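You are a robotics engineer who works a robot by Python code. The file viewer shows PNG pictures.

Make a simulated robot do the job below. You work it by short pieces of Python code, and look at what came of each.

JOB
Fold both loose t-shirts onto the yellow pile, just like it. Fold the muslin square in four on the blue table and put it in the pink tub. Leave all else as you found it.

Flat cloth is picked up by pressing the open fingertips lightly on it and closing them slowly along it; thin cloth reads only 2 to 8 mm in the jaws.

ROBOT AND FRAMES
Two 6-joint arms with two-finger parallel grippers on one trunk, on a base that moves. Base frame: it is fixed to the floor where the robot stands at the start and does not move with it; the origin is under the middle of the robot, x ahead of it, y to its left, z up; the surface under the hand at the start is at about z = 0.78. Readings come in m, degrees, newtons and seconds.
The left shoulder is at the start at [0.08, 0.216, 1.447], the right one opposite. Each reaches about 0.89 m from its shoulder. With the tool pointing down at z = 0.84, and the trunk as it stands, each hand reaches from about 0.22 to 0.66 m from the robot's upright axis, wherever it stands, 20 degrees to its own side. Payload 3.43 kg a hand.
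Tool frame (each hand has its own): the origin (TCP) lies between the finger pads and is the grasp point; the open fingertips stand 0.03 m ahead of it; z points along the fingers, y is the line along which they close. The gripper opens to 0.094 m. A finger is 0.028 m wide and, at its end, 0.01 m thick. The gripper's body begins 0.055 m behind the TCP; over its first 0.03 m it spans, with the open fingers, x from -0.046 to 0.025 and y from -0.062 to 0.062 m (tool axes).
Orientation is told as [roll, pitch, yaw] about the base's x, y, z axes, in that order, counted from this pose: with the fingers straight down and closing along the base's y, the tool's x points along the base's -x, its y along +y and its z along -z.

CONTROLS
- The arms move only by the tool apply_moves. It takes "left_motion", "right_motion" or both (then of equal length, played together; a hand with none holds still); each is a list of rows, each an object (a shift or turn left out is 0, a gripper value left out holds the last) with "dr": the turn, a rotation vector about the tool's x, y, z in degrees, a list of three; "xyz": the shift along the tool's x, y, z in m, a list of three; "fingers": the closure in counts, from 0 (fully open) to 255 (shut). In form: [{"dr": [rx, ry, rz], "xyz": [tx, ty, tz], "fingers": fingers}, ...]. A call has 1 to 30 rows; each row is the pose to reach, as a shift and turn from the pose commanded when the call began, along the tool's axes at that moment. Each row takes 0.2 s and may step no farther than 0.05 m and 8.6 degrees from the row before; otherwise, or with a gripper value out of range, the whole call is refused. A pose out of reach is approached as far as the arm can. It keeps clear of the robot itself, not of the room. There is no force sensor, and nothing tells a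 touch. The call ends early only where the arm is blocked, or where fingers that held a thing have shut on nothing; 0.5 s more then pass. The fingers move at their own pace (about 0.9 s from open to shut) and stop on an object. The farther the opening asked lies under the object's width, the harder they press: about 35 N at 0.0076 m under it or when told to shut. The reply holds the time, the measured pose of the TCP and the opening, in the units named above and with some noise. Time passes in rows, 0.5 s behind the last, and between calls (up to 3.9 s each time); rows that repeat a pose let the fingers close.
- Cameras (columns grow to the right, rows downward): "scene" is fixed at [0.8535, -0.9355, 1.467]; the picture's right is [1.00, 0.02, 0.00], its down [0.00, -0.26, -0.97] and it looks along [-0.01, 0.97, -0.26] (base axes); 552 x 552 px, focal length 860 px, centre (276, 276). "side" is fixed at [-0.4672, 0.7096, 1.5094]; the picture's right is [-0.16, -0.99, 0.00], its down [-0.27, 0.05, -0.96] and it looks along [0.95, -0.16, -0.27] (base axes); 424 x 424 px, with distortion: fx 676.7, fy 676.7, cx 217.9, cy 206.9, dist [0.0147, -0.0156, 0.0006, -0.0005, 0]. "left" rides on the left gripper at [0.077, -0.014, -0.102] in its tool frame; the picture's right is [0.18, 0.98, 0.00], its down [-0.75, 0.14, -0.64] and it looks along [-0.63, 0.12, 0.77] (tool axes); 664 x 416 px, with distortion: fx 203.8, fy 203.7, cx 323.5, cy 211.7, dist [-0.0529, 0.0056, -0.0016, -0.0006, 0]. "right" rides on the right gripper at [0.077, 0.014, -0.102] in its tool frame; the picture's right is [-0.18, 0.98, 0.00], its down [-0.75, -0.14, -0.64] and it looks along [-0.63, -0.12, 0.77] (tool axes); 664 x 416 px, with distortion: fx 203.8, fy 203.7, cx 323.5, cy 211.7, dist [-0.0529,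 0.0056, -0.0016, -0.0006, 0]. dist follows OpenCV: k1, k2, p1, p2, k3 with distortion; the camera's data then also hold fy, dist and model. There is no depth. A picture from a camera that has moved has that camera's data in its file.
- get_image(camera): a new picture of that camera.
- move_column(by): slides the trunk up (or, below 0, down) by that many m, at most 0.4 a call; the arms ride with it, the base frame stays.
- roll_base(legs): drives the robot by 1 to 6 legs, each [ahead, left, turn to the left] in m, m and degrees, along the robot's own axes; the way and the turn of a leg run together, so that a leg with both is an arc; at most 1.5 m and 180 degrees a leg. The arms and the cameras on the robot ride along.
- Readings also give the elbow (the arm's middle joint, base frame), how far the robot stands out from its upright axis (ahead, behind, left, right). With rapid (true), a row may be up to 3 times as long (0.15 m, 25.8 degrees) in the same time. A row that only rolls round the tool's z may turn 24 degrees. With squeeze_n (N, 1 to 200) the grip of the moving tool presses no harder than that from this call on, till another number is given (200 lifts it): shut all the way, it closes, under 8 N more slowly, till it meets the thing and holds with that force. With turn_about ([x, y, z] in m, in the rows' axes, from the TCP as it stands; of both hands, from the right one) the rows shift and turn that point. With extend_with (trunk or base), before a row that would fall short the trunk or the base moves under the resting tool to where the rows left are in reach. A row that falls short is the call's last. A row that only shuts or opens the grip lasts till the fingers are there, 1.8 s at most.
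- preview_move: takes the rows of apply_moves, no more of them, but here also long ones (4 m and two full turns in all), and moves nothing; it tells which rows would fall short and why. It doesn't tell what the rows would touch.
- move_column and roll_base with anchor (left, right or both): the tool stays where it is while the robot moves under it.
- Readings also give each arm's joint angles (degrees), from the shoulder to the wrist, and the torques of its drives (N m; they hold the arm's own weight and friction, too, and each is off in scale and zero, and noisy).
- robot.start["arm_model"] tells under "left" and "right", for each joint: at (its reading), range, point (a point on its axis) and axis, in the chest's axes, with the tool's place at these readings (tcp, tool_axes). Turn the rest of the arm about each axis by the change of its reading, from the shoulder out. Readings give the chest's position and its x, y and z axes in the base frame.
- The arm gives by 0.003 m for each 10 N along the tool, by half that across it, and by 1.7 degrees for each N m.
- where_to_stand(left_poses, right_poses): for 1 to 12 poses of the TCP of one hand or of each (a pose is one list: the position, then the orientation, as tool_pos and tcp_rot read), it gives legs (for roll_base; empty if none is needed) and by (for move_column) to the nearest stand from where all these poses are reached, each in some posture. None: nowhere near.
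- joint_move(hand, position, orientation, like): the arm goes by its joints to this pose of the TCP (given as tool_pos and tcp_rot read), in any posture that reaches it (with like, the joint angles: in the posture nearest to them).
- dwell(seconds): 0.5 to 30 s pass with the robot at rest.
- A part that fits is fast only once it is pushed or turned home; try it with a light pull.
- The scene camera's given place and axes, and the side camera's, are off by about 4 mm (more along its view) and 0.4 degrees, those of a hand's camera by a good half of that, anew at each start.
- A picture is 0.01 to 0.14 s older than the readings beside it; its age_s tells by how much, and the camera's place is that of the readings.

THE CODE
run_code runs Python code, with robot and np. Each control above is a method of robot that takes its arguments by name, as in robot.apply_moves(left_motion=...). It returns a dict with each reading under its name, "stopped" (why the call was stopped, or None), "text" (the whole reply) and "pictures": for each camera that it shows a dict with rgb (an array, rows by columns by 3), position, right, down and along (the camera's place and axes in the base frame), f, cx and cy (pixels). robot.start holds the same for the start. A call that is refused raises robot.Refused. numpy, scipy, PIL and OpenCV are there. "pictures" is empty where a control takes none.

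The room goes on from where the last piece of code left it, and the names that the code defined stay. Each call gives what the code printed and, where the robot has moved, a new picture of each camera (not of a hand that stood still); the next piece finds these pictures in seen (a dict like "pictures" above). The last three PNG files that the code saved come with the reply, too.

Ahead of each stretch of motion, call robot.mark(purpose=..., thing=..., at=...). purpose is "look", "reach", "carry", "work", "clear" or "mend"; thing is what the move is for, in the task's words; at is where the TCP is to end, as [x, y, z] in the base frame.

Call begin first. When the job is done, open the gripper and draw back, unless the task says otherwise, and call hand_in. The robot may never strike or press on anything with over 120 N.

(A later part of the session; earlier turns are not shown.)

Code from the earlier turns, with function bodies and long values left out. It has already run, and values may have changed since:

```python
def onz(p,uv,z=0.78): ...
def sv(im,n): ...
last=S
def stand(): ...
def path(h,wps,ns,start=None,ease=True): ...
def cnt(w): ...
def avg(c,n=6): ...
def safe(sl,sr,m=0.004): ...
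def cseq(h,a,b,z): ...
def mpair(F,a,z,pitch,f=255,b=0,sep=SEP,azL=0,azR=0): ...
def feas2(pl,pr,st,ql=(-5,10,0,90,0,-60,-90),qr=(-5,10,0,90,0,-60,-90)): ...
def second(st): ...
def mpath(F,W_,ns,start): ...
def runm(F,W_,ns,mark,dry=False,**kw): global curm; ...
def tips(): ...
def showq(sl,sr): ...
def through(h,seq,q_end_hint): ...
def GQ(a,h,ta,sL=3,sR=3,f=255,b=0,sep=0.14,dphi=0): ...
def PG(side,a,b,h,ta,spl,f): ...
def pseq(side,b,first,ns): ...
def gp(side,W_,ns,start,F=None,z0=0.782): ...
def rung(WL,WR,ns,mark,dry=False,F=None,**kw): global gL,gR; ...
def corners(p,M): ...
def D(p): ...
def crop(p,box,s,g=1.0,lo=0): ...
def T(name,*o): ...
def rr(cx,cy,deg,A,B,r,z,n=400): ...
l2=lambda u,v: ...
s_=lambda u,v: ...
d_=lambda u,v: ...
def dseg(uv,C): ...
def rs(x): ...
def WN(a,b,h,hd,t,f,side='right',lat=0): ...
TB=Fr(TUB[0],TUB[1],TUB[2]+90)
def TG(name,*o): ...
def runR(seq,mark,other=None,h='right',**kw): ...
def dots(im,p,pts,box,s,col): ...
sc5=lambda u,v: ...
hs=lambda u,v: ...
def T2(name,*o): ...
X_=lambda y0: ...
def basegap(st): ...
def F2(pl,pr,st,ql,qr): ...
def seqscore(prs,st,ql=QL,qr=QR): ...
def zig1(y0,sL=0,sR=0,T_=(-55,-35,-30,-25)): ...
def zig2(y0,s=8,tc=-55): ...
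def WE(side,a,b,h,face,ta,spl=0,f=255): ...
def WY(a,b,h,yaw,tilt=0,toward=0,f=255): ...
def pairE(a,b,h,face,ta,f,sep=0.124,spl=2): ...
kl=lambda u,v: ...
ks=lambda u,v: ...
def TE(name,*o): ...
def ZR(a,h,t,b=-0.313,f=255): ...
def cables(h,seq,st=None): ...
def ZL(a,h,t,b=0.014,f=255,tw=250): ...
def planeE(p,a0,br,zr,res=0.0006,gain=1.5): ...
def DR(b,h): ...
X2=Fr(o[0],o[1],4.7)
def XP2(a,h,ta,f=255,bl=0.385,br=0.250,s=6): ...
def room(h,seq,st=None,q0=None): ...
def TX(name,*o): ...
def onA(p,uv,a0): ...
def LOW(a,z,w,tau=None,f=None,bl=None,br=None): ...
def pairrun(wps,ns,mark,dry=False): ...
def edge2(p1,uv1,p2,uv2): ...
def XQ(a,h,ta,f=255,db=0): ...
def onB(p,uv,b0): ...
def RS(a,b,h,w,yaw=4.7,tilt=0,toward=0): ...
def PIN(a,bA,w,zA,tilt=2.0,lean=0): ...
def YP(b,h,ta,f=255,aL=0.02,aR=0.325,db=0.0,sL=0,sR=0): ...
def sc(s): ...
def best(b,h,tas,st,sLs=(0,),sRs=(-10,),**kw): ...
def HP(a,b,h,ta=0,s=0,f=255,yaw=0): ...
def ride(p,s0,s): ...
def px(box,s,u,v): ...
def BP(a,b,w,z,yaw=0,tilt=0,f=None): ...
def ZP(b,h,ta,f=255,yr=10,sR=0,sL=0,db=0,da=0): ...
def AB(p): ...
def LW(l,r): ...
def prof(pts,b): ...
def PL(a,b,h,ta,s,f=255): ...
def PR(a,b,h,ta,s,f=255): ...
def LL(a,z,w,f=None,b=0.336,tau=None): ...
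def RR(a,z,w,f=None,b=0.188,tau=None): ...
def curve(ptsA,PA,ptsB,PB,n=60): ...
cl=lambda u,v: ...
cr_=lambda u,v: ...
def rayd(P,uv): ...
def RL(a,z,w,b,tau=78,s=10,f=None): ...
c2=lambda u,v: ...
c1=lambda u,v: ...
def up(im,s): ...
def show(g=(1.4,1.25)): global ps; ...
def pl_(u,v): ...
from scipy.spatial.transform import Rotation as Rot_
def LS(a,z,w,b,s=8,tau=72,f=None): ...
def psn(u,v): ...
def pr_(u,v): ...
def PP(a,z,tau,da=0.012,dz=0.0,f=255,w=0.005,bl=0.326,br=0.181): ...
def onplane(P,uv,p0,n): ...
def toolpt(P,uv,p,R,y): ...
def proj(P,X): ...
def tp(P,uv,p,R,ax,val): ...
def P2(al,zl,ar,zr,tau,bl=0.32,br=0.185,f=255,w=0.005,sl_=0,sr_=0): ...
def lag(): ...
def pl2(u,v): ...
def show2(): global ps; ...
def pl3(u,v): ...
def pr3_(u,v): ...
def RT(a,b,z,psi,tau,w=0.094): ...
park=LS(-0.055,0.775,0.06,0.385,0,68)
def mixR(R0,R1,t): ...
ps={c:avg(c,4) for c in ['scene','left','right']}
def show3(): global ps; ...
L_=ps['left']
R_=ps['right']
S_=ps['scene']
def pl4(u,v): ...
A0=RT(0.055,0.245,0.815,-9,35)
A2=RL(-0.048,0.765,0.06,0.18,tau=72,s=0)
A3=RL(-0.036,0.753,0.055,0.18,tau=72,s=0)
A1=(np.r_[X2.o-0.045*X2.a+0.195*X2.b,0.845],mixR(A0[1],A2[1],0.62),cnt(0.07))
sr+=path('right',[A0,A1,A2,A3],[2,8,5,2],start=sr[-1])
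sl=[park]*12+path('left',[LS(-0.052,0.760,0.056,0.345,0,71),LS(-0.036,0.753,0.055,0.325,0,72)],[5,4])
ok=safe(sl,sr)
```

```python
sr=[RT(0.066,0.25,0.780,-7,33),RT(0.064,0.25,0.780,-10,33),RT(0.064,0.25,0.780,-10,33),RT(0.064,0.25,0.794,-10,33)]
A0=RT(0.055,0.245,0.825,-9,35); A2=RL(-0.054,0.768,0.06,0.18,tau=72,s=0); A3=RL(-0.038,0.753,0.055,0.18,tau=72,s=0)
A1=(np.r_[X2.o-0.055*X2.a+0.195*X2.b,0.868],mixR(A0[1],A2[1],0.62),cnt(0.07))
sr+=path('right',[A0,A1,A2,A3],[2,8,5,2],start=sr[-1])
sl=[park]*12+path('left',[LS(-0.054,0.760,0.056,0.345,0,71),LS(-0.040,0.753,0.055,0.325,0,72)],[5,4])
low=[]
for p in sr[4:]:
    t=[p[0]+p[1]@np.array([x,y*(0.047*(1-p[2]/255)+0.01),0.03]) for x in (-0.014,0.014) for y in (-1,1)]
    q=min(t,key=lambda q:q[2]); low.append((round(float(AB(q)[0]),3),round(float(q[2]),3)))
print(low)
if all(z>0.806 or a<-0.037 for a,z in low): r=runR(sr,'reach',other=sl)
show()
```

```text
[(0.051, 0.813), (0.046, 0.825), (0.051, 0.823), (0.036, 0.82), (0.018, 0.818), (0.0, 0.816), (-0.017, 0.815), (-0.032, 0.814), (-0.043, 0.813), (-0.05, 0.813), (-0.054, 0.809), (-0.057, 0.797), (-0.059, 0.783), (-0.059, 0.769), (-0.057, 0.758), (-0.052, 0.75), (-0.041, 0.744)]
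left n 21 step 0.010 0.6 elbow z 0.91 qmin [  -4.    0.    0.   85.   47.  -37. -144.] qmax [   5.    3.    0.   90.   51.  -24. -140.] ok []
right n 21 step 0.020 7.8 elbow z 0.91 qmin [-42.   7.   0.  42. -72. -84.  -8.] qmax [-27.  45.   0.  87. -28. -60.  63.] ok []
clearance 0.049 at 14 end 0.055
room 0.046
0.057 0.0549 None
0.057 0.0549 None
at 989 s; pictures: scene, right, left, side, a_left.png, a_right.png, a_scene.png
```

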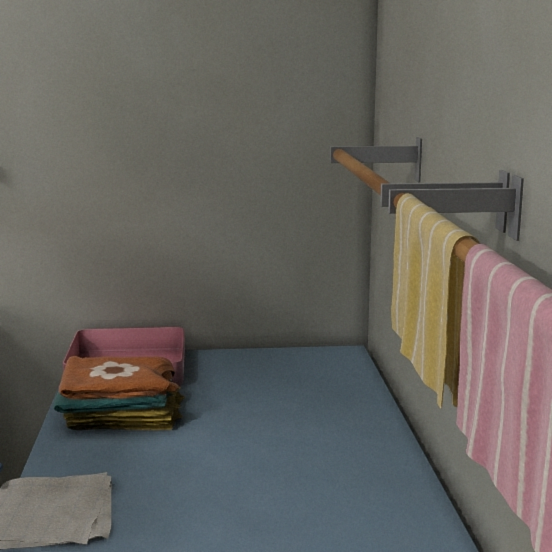

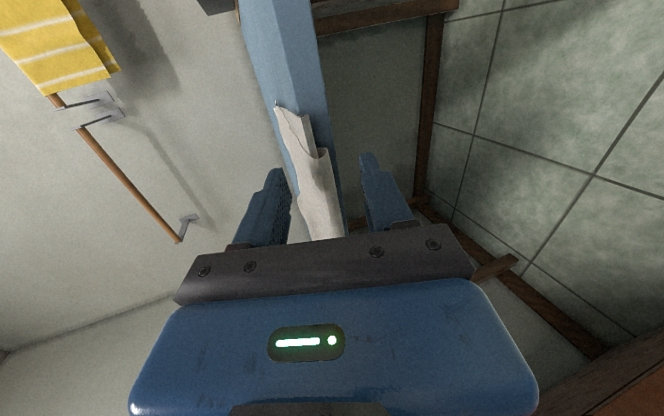

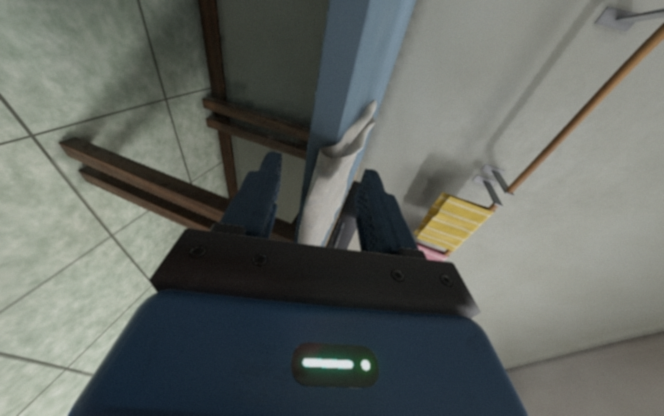

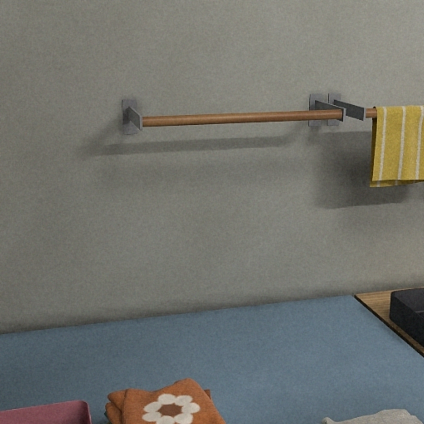

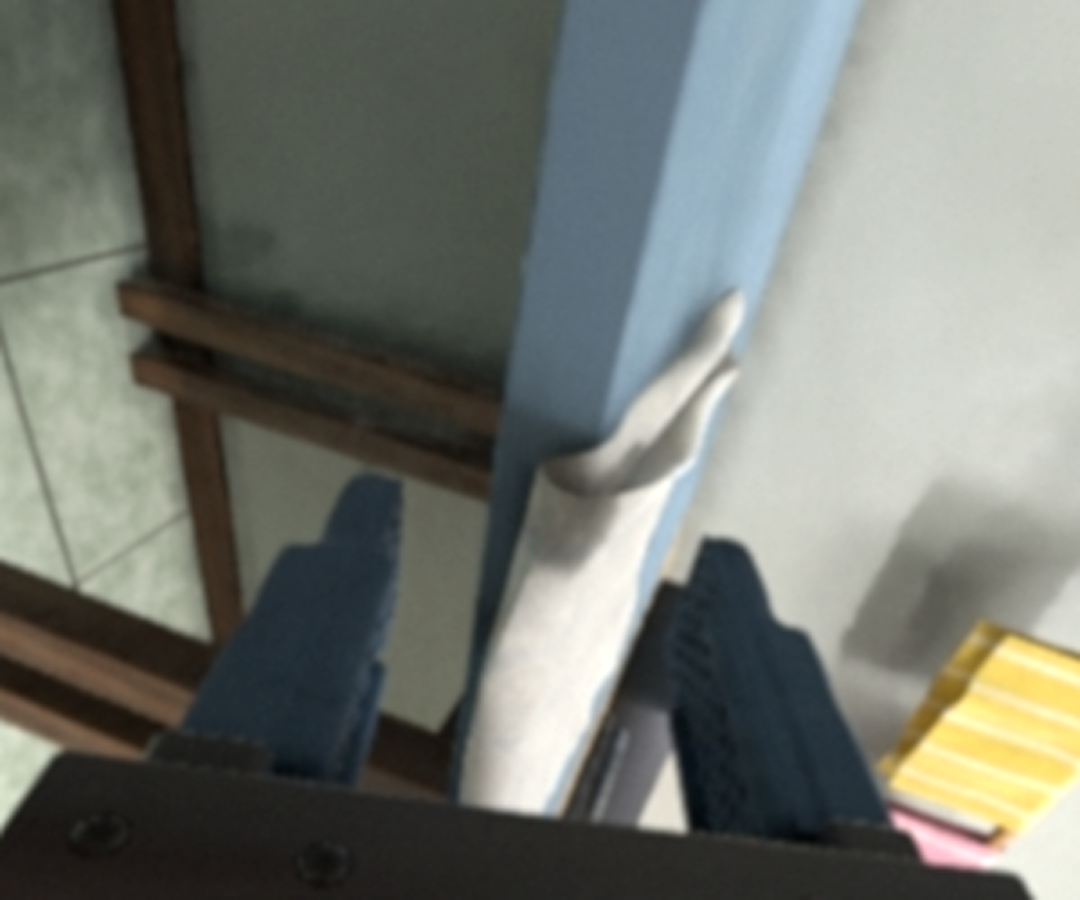

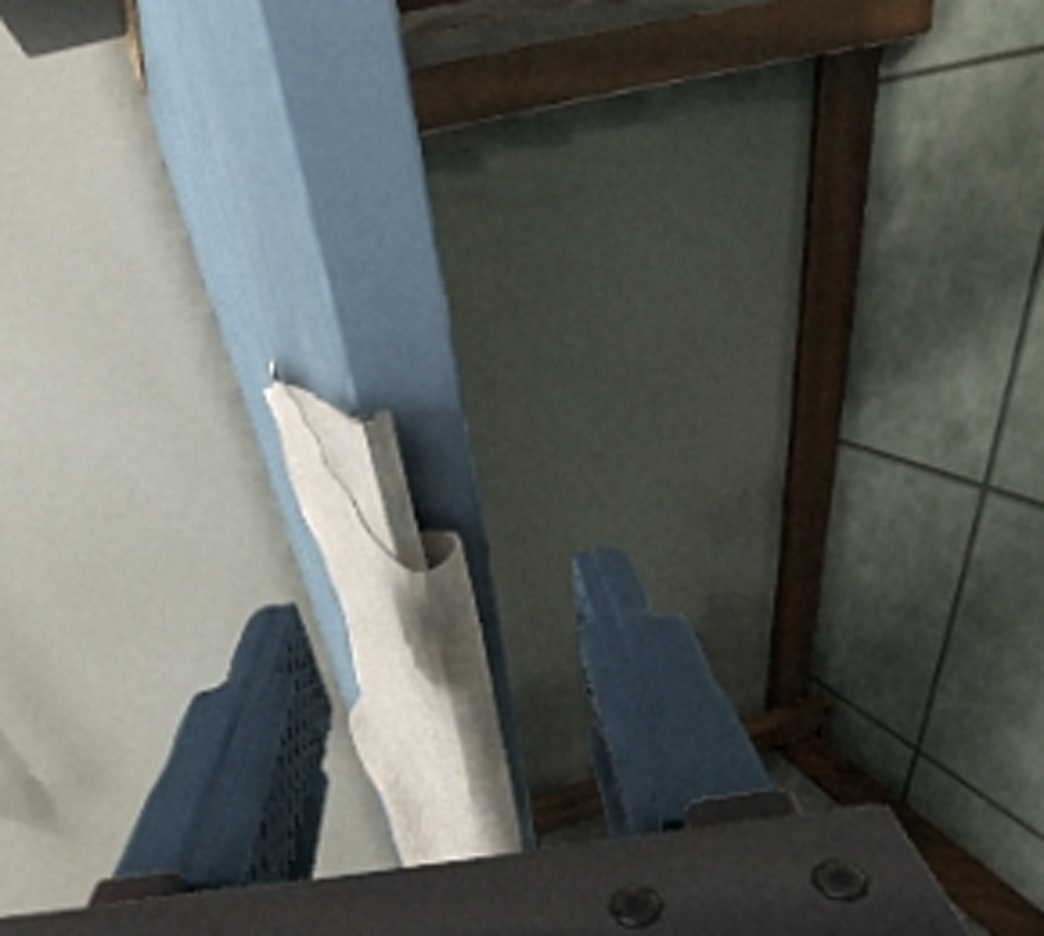

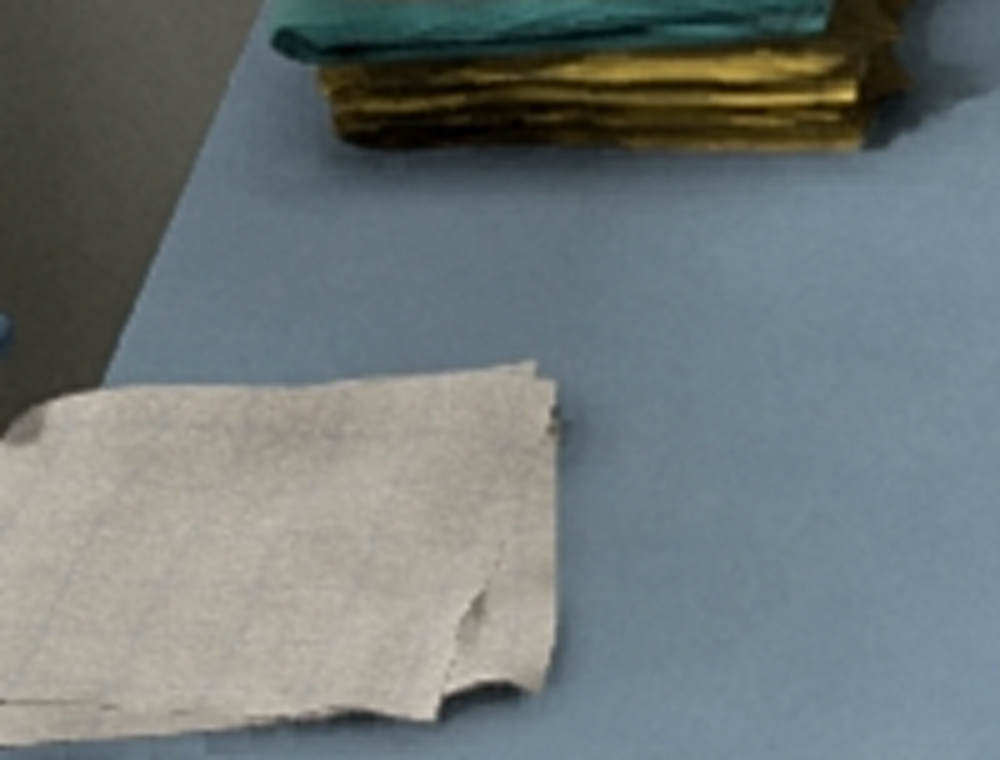

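```python
L0_=L_;R0_=R_
L_=ps['left'];R_=ps['right'];S_=ps['scene']
TX('O',(L_,pl_(540,465)),(R_,pr_(520,850))) if False else None
for nm,uv in dict(inB=(388,412),inTop=(366,420),in2=(424,560),outB=(457,540),outTop=(425,571),outBot=(430,531),tabletop=(340,350),tablebot=(452,350),out2=(505,760)).items():
    print(nm,[np.round(onA(R_,pr_(*uv),a0),3) for a0 in (0,-0.008,-0.016,-0.024,-0.032)])
for nm,uv in dict(O=(540,465),Otop=(600,495),Obot=(600,447),f=(480,680)).items():
    print(nm,[np.round(onA(L_,pl_(*uv),a0),3) for a0 in (-0.008,-0.016,-0.024,-0.032)])
for nm,(u,v) in dict(inside=(0,745),inside2=(150,733),outside=(0,702),outside2=(190,711),Oside=(110,386)).items():
    print(nm,[np.round(AB(onz(S_,psn(u,v),z)[0]),3) for z in (0.783,0.79)])
sv(crop(avg('right',8),(260,90,350,200),9,1.3),'a_right.png')
```

```text
inB [array([0.   , 0.14 , 0.774]), array([-0.008,  0.139,  0.775]), array([-0.016,  0.137,  0.777]), array([-0.024,  0.135,  0.778]), array([-0.032,  0.133,  0.78 ])]
inTop [array([-0.   ,  0.141,  0.779]), array([-0.008,  0.139,  0.78 ]), array([-0.016,  0.137,  0.781]), array([-0.024,  0.135,  0.783]), array([-0.032,  0.133,  0.784])]
in2 [array([0.   , 0.174, 0.773]), array([-0.008,  0.171,  0.775]), array([-0.016,  0.167,  0.776]), array([-0.024,  0.164,  0.778]), array([-0.032,  0.16 ,  0.78 ])]
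outB [array([-0.   ,  0.172,  0.764]), array([-0.008,  0.168,  0.766]), array([-0.016,  0.165,  0.768]), array([-0.024,  0.162,  0.77 ]), array([-0.032,  0.158,  0.772])]
outTop [array([0.   , 0.177, 0.774]), array([-0.008,  0.173,  0.775]), array([-0.016,  0.17 ,  0.777]), array([-0.024,  0.166,  0.778]), array([-0.032,  0.162,  0.78 ])]
outBot [array([-0.   ,  0.168,  0.77 ]), array([-0.008,  0.165,  0.772]), array([-0.016,  0.161,  0.774]), array([-0.024,  0.158,  0.776]), array([-0.032,  0.155,  0.777])]
tabletop [array([0.   , 0.127, 0.78 ]), array([-0.008,  0.126,  0.782]), array([-0.016,  0.124,  0.783]), array([-0.024,  0.123,  0.784]), array([-0.032,  0.122,  0.785])]
tablebot [array([0.   , 0.132, 0.758]), array([-0.008,  0.131,  0.76 ]), array([-0.016,  0.129,  0.763]), array([-0.024,  0.128,  0.765]), array([-0.032,  0.126,  0.767])]
out2 [array([0.   , 0.241, 0.762]), array([-0.008,  0.234,  0.764]), array([-0.016,  0.228,  0.767]), array([-0.024,  0.221,  0.769]), array([-0.032,  0.214,  0.771])]
O [array([-0.008,  0.334,  0.766]), array([-0.016,  0.338,  0.768]), array([-0.024,  0.342,  0.77 ]), array([-0.032,  0.346,  0.772])]
Otop [array([-0.008,  0.332,  0.78 ]), array([-0.016,  0.336,  0.782]), array([-0.024,  0.34 ,  0.783]), array([-0.032,  0.344,  0.785])]
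Obot [array([-0.008,  0.343,  0.778]), array([-0.016,  0.346,  0.78 ]), array([-0.024,  0.35 ,  0.781]), array([-0.032,  0.353,  0.782])]
f [array([-0.008,  0.265,  0.759]), array([-0.016,  0.273,  0.762]), array([-0.024,  0.28 ,  0.764]), array([-0.032,  0.288,  0.767])]
inside [array([0.02 , 0.146, 0.783]), array([0.023, 0.135, 0.79 ])]
inside2 [array([0.061, 0.15 , 0.783]), array([0.064, 0.138, 0.79 ])]
outside [array([0.014, 0.169, 0.783]), array([0.017, 0.158, 0.79 ])]
outside2 [array([0.07 , 0.161, 0.783]), array([0.073, 0.149, 0.79 ])]
Oside [array([0.004, 0.363, 0.783]), array([0.008, 0.349, 0.79 ])]
at 989 s; pictures: a_right.png
```

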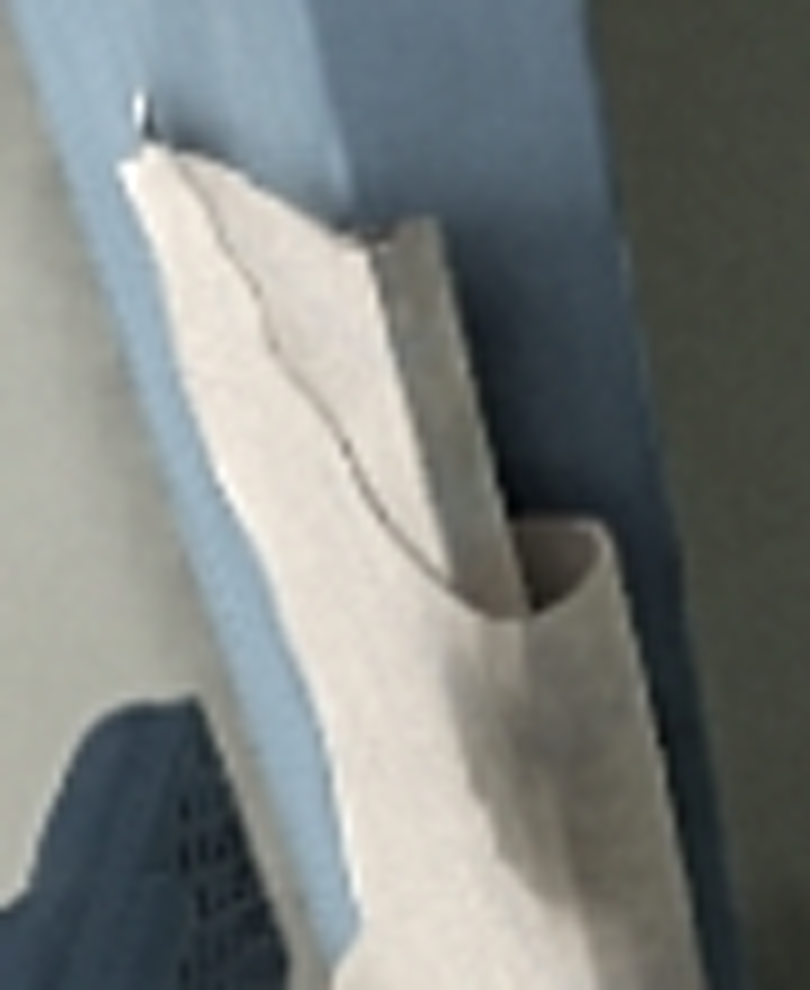

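```python
Rq=[(-0.020,0.749,0.055),(-0.002,0.742,0.055),(0.008,0.738,0.055),(0.008,0.731,0.055),(0.008,0.7285,0.055),(0.003,0.7285,0.055),(-0.005,0.7285,0.055),(-0.006,0.729,0.055),(-0.006,0.740,0.055),(-0.005,0.753,0.05),(-0.004,0.765,0.038),(-0.004,0.773,0.028)]
Lq=[(-0.034,0.753,0.055),(-0.027,0.753,0.055),(-0.020,0.753,0.055),(-0.014,0.753,0.055),(-0.009,0.753,0.055),(-0.006,0.753,0.055),(-0.005,0.754,0.055),(-0.004,0.756,0.055),(-0.004,0.759,0.052),(-0.004,0.763,0.046),(-0.004,0.768,0.038),(-0.004,0.774,0.028)]
sr=[RL(a,z,w,0.183,tau=72,s=0) for a,z,w in Rq]; sl=[LS(a,z,w,0.324,0,72) for a,z,w in Lq]
r=runR(sr,'reach',other=sl)
show()
```

```text
left n 12 step 0.007 0.0 elbow z 0.91 qmin [  -5.    2.    0.   78.   48.  -23. -144.] qmax [  -4.    7.    0.   84.   51.  -22. -141.] ok []
right n 12 step 0.019 0.0 elbow z 0.92 qmin [-38.  11.   0.  63. -76. -58.  -6.] qmax [-35.  15.   0.  74. -72. -53.   2.] ok []
clearance 0.051 at 0 end 0.051
room 0.058
0.0279 0.0279 None
0.0279 0.0279 None
at 992 s; pictures: scene, right, left, side, a_left.png, a_right.png, a_scene.png
```

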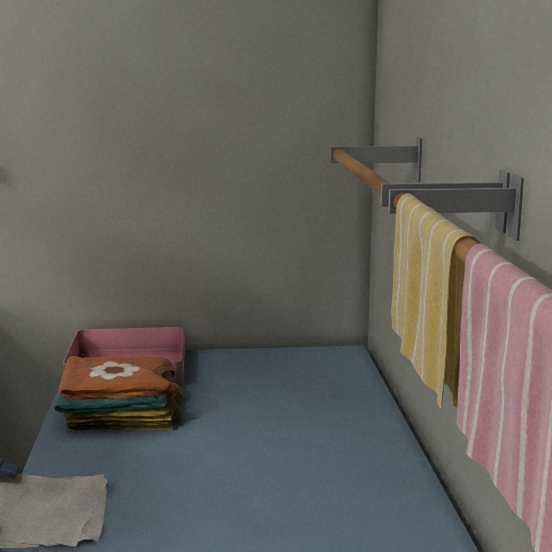

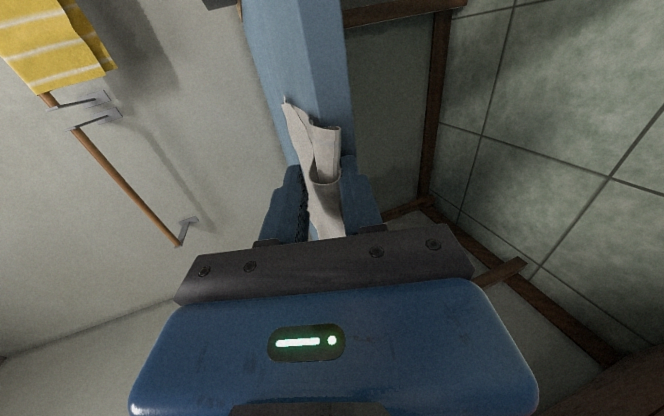

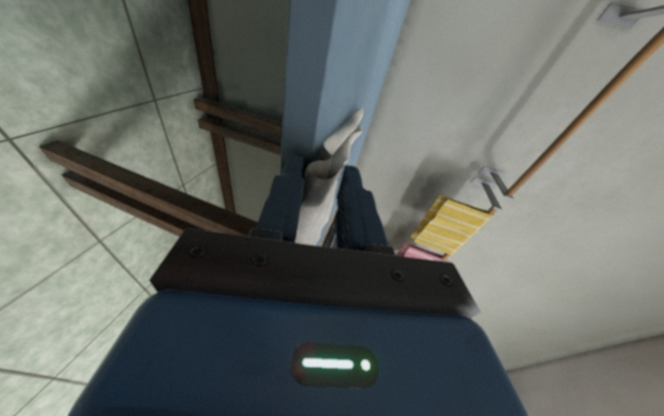

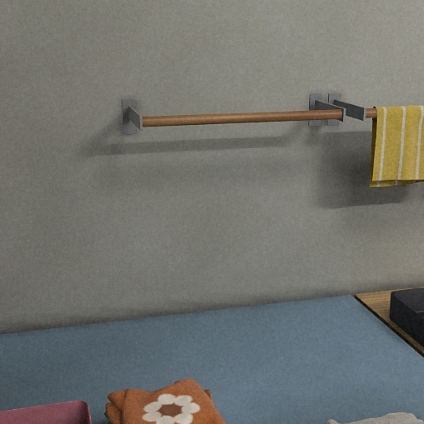

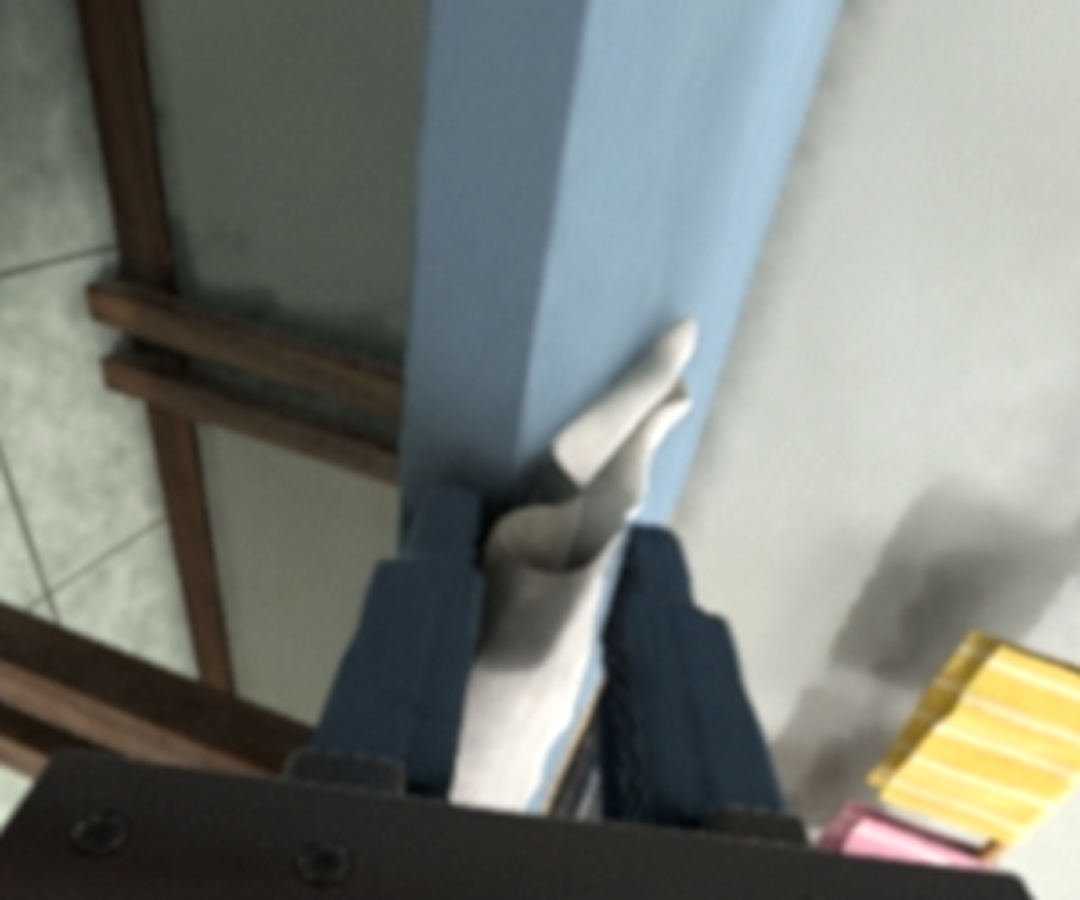

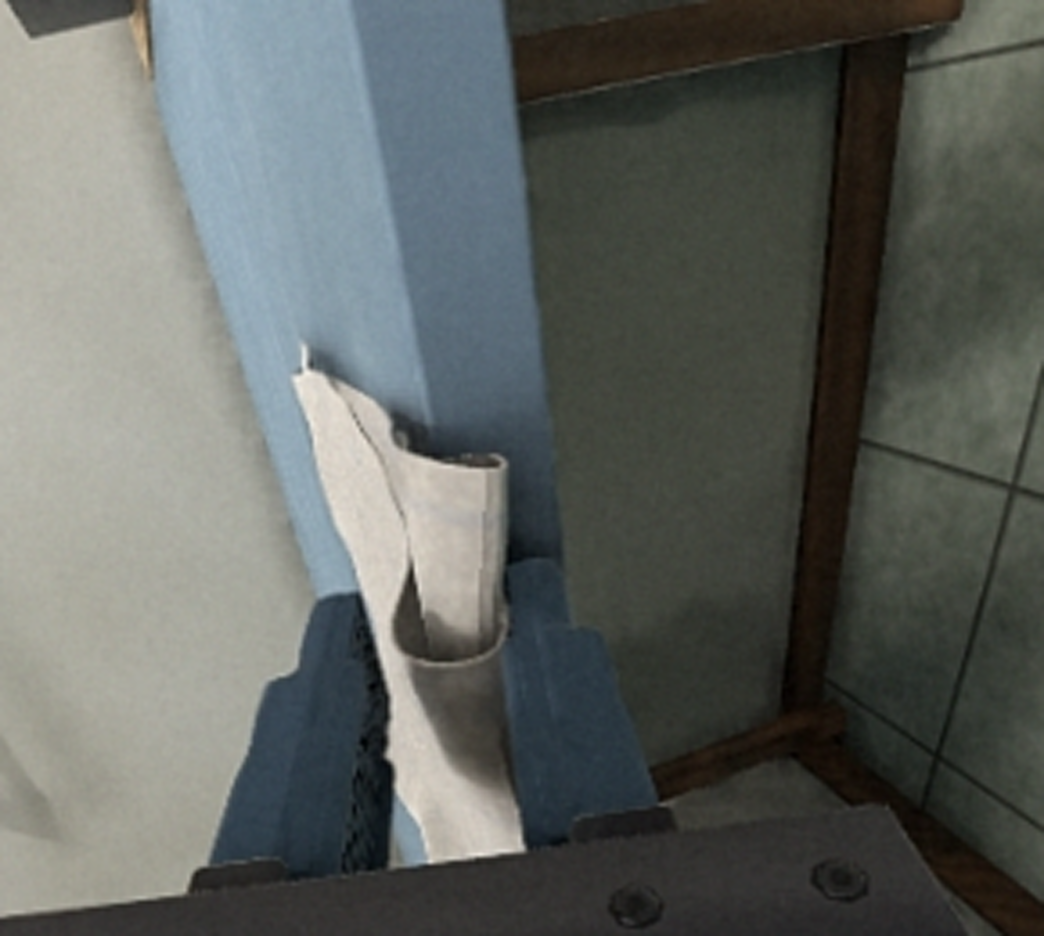

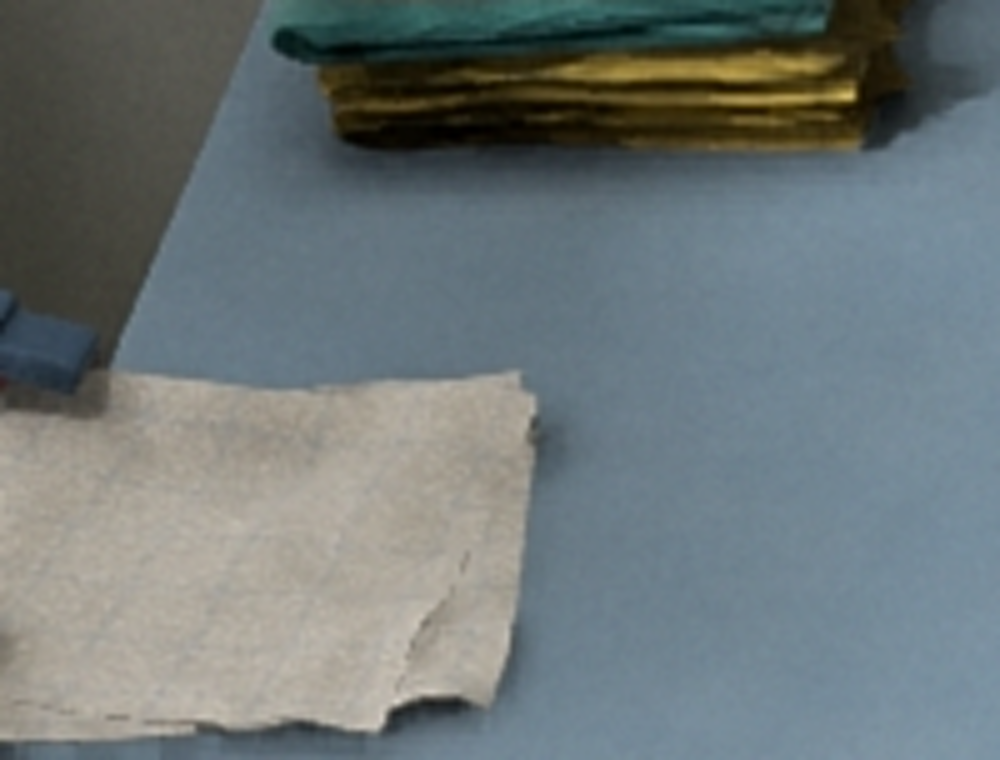

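```python
import time,inspect
print(stand(),tips())
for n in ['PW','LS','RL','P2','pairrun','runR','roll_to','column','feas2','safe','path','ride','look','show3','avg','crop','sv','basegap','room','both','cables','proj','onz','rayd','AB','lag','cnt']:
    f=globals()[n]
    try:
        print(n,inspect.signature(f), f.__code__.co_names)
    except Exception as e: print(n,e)
print(TB,X2)
print(last.keys())
```

```text
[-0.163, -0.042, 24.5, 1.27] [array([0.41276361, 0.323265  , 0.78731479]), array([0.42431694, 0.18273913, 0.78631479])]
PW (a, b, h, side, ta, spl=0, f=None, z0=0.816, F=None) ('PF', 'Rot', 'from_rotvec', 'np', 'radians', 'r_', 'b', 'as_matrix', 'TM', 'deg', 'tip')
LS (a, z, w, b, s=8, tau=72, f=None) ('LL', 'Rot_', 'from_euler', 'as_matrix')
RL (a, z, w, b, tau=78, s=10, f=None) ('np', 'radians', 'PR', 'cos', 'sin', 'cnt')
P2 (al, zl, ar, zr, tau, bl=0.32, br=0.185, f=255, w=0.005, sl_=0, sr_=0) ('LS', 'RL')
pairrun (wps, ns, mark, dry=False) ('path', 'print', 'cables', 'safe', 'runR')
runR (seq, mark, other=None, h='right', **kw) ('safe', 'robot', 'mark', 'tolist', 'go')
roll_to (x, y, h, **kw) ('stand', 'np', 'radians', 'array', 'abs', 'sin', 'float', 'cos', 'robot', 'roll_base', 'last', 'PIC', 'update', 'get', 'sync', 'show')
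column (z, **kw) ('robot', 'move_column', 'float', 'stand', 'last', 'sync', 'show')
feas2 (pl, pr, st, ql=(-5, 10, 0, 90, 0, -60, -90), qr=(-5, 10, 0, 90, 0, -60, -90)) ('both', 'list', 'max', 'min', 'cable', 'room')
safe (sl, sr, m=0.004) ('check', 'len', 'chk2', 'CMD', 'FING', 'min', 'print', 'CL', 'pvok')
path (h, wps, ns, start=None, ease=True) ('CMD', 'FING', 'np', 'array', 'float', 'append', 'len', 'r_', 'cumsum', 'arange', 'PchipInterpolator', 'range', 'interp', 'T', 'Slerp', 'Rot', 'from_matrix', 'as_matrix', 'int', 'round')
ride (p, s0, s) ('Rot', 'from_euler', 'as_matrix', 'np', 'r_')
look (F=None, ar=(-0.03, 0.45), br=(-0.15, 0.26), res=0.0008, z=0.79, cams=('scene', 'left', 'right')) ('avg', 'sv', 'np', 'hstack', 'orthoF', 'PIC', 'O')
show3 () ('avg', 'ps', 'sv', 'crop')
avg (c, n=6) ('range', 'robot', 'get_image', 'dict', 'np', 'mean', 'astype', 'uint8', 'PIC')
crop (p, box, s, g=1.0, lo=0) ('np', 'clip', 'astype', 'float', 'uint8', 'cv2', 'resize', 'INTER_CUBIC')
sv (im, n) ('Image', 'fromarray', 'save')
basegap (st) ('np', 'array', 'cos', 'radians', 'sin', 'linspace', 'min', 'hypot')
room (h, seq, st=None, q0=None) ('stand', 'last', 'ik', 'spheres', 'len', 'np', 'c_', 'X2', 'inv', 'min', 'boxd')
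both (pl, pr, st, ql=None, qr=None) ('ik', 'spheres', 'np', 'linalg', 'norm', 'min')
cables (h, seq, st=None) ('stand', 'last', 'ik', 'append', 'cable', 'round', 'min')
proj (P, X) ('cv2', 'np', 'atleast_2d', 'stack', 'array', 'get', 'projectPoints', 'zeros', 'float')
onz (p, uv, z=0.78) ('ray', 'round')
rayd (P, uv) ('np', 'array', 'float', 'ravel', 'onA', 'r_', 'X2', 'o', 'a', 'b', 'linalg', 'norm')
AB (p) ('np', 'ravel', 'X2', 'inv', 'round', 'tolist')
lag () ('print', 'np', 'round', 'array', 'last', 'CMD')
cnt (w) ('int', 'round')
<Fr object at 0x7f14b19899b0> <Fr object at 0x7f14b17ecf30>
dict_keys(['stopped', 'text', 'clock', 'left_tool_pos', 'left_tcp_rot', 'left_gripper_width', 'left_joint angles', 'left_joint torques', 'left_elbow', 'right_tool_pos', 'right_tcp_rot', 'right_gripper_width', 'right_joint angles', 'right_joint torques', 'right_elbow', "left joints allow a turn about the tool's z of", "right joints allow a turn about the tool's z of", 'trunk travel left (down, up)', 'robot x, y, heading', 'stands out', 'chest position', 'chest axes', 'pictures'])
at 992 s; pictures: none, as the robot has not moved
```

```python
import dis
show3()
print(last['text'])
print(vars(TB),vars(X2))
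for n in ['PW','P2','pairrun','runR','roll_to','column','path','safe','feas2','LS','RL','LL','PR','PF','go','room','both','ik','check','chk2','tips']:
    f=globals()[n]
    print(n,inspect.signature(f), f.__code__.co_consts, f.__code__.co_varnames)
```

```text
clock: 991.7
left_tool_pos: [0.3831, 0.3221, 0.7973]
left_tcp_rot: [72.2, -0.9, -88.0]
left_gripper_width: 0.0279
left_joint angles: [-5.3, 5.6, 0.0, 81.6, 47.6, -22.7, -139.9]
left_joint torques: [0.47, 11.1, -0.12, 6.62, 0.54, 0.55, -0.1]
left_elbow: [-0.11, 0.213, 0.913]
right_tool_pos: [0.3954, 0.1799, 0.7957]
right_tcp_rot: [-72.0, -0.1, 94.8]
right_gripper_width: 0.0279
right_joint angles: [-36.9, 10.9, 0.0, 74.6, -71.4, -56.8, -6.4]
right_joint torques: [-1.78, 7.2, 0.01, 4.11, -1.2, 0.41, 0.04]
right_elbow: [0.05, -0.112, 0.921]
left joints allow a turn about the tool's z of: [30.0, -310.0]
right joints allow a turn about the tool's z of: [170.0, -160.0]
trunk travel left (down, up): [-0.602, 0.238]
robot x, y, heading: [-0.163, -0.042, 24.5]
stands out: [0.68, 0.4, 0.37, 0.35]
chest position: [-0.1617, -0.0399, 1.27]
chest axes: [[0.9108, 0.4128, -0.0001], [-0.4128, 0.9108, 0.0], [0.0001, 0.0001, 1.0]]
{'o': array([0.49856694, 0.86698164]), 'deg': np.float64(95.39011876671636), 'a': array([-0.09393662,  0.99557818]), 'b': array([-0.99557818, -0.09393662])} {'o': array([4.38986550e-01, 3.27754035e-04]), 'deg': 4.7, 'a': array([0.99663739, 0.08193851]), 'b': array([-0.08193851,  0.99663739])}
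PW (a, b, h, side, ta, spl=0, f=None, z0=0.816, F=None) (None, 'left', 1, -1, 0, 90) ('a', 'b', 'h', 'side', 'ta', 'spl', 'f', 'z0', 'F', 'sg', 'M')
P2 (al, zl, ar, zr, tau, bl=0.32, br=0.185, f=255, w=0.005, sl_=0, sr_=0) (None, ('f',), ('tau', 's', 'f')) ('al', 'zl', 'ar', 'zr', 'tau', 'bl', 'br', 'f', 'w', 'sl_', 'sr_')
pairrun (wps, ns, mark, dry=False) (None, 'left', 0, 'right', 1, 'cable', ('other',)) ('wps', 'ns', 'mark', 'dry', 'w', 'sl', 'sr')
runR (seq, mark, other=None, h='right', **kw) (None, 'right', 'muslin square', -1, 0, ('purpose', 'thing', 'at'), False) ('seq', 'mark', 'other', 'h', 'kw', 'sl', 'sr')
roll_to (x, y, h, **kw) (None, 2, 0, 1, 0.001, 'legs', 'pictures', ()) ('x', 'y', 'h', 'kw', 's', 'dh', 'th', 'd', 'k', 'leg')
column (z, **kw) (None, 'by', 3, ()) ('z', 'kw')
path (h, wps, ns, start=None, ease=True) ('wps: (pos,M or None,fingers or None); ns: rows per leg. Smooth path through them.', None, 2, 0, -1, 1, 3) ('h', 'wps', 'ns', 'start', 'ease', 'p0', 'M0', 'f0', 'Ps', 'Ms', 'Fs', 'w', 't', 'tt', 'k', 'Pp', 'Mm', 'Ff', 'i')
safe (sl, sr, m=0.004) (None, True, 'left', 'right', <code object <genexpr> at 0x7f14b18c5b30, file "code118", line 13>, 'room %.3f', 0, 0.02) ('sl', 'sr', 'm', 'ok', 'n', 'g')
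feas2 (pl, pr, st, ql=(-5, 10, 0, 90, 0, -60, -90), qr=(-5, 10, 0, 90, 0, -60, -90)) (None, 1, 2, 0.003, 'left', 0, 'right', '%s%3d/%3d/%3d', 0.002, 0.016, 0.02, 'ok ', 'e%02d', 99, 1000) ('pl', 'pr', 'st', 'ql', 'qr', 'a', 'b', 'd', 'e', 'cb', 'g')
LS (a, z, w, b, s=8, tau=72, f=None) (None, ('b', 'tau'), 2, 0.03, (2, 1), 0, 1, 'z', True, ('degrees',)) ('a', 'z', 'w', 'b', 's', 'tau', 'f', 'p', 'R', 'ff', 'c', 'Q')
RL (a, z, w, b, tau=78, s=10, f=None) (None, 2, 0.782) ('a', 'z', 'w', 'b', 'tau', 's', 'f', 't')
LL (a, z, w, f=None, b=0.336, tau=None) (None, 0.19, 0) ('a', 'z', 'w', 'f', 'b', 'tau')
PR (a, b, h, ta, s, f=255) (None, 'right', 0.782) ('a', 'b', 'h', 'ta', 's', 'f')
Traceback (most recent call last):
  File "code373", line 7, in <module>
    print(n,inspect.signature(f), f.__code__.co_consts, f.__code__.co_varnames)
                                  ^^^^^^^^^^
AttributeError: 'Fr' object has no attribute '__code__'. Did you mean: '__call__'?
at 992 s; pictures: a_right.png, a_left.png, a_scene.png
```

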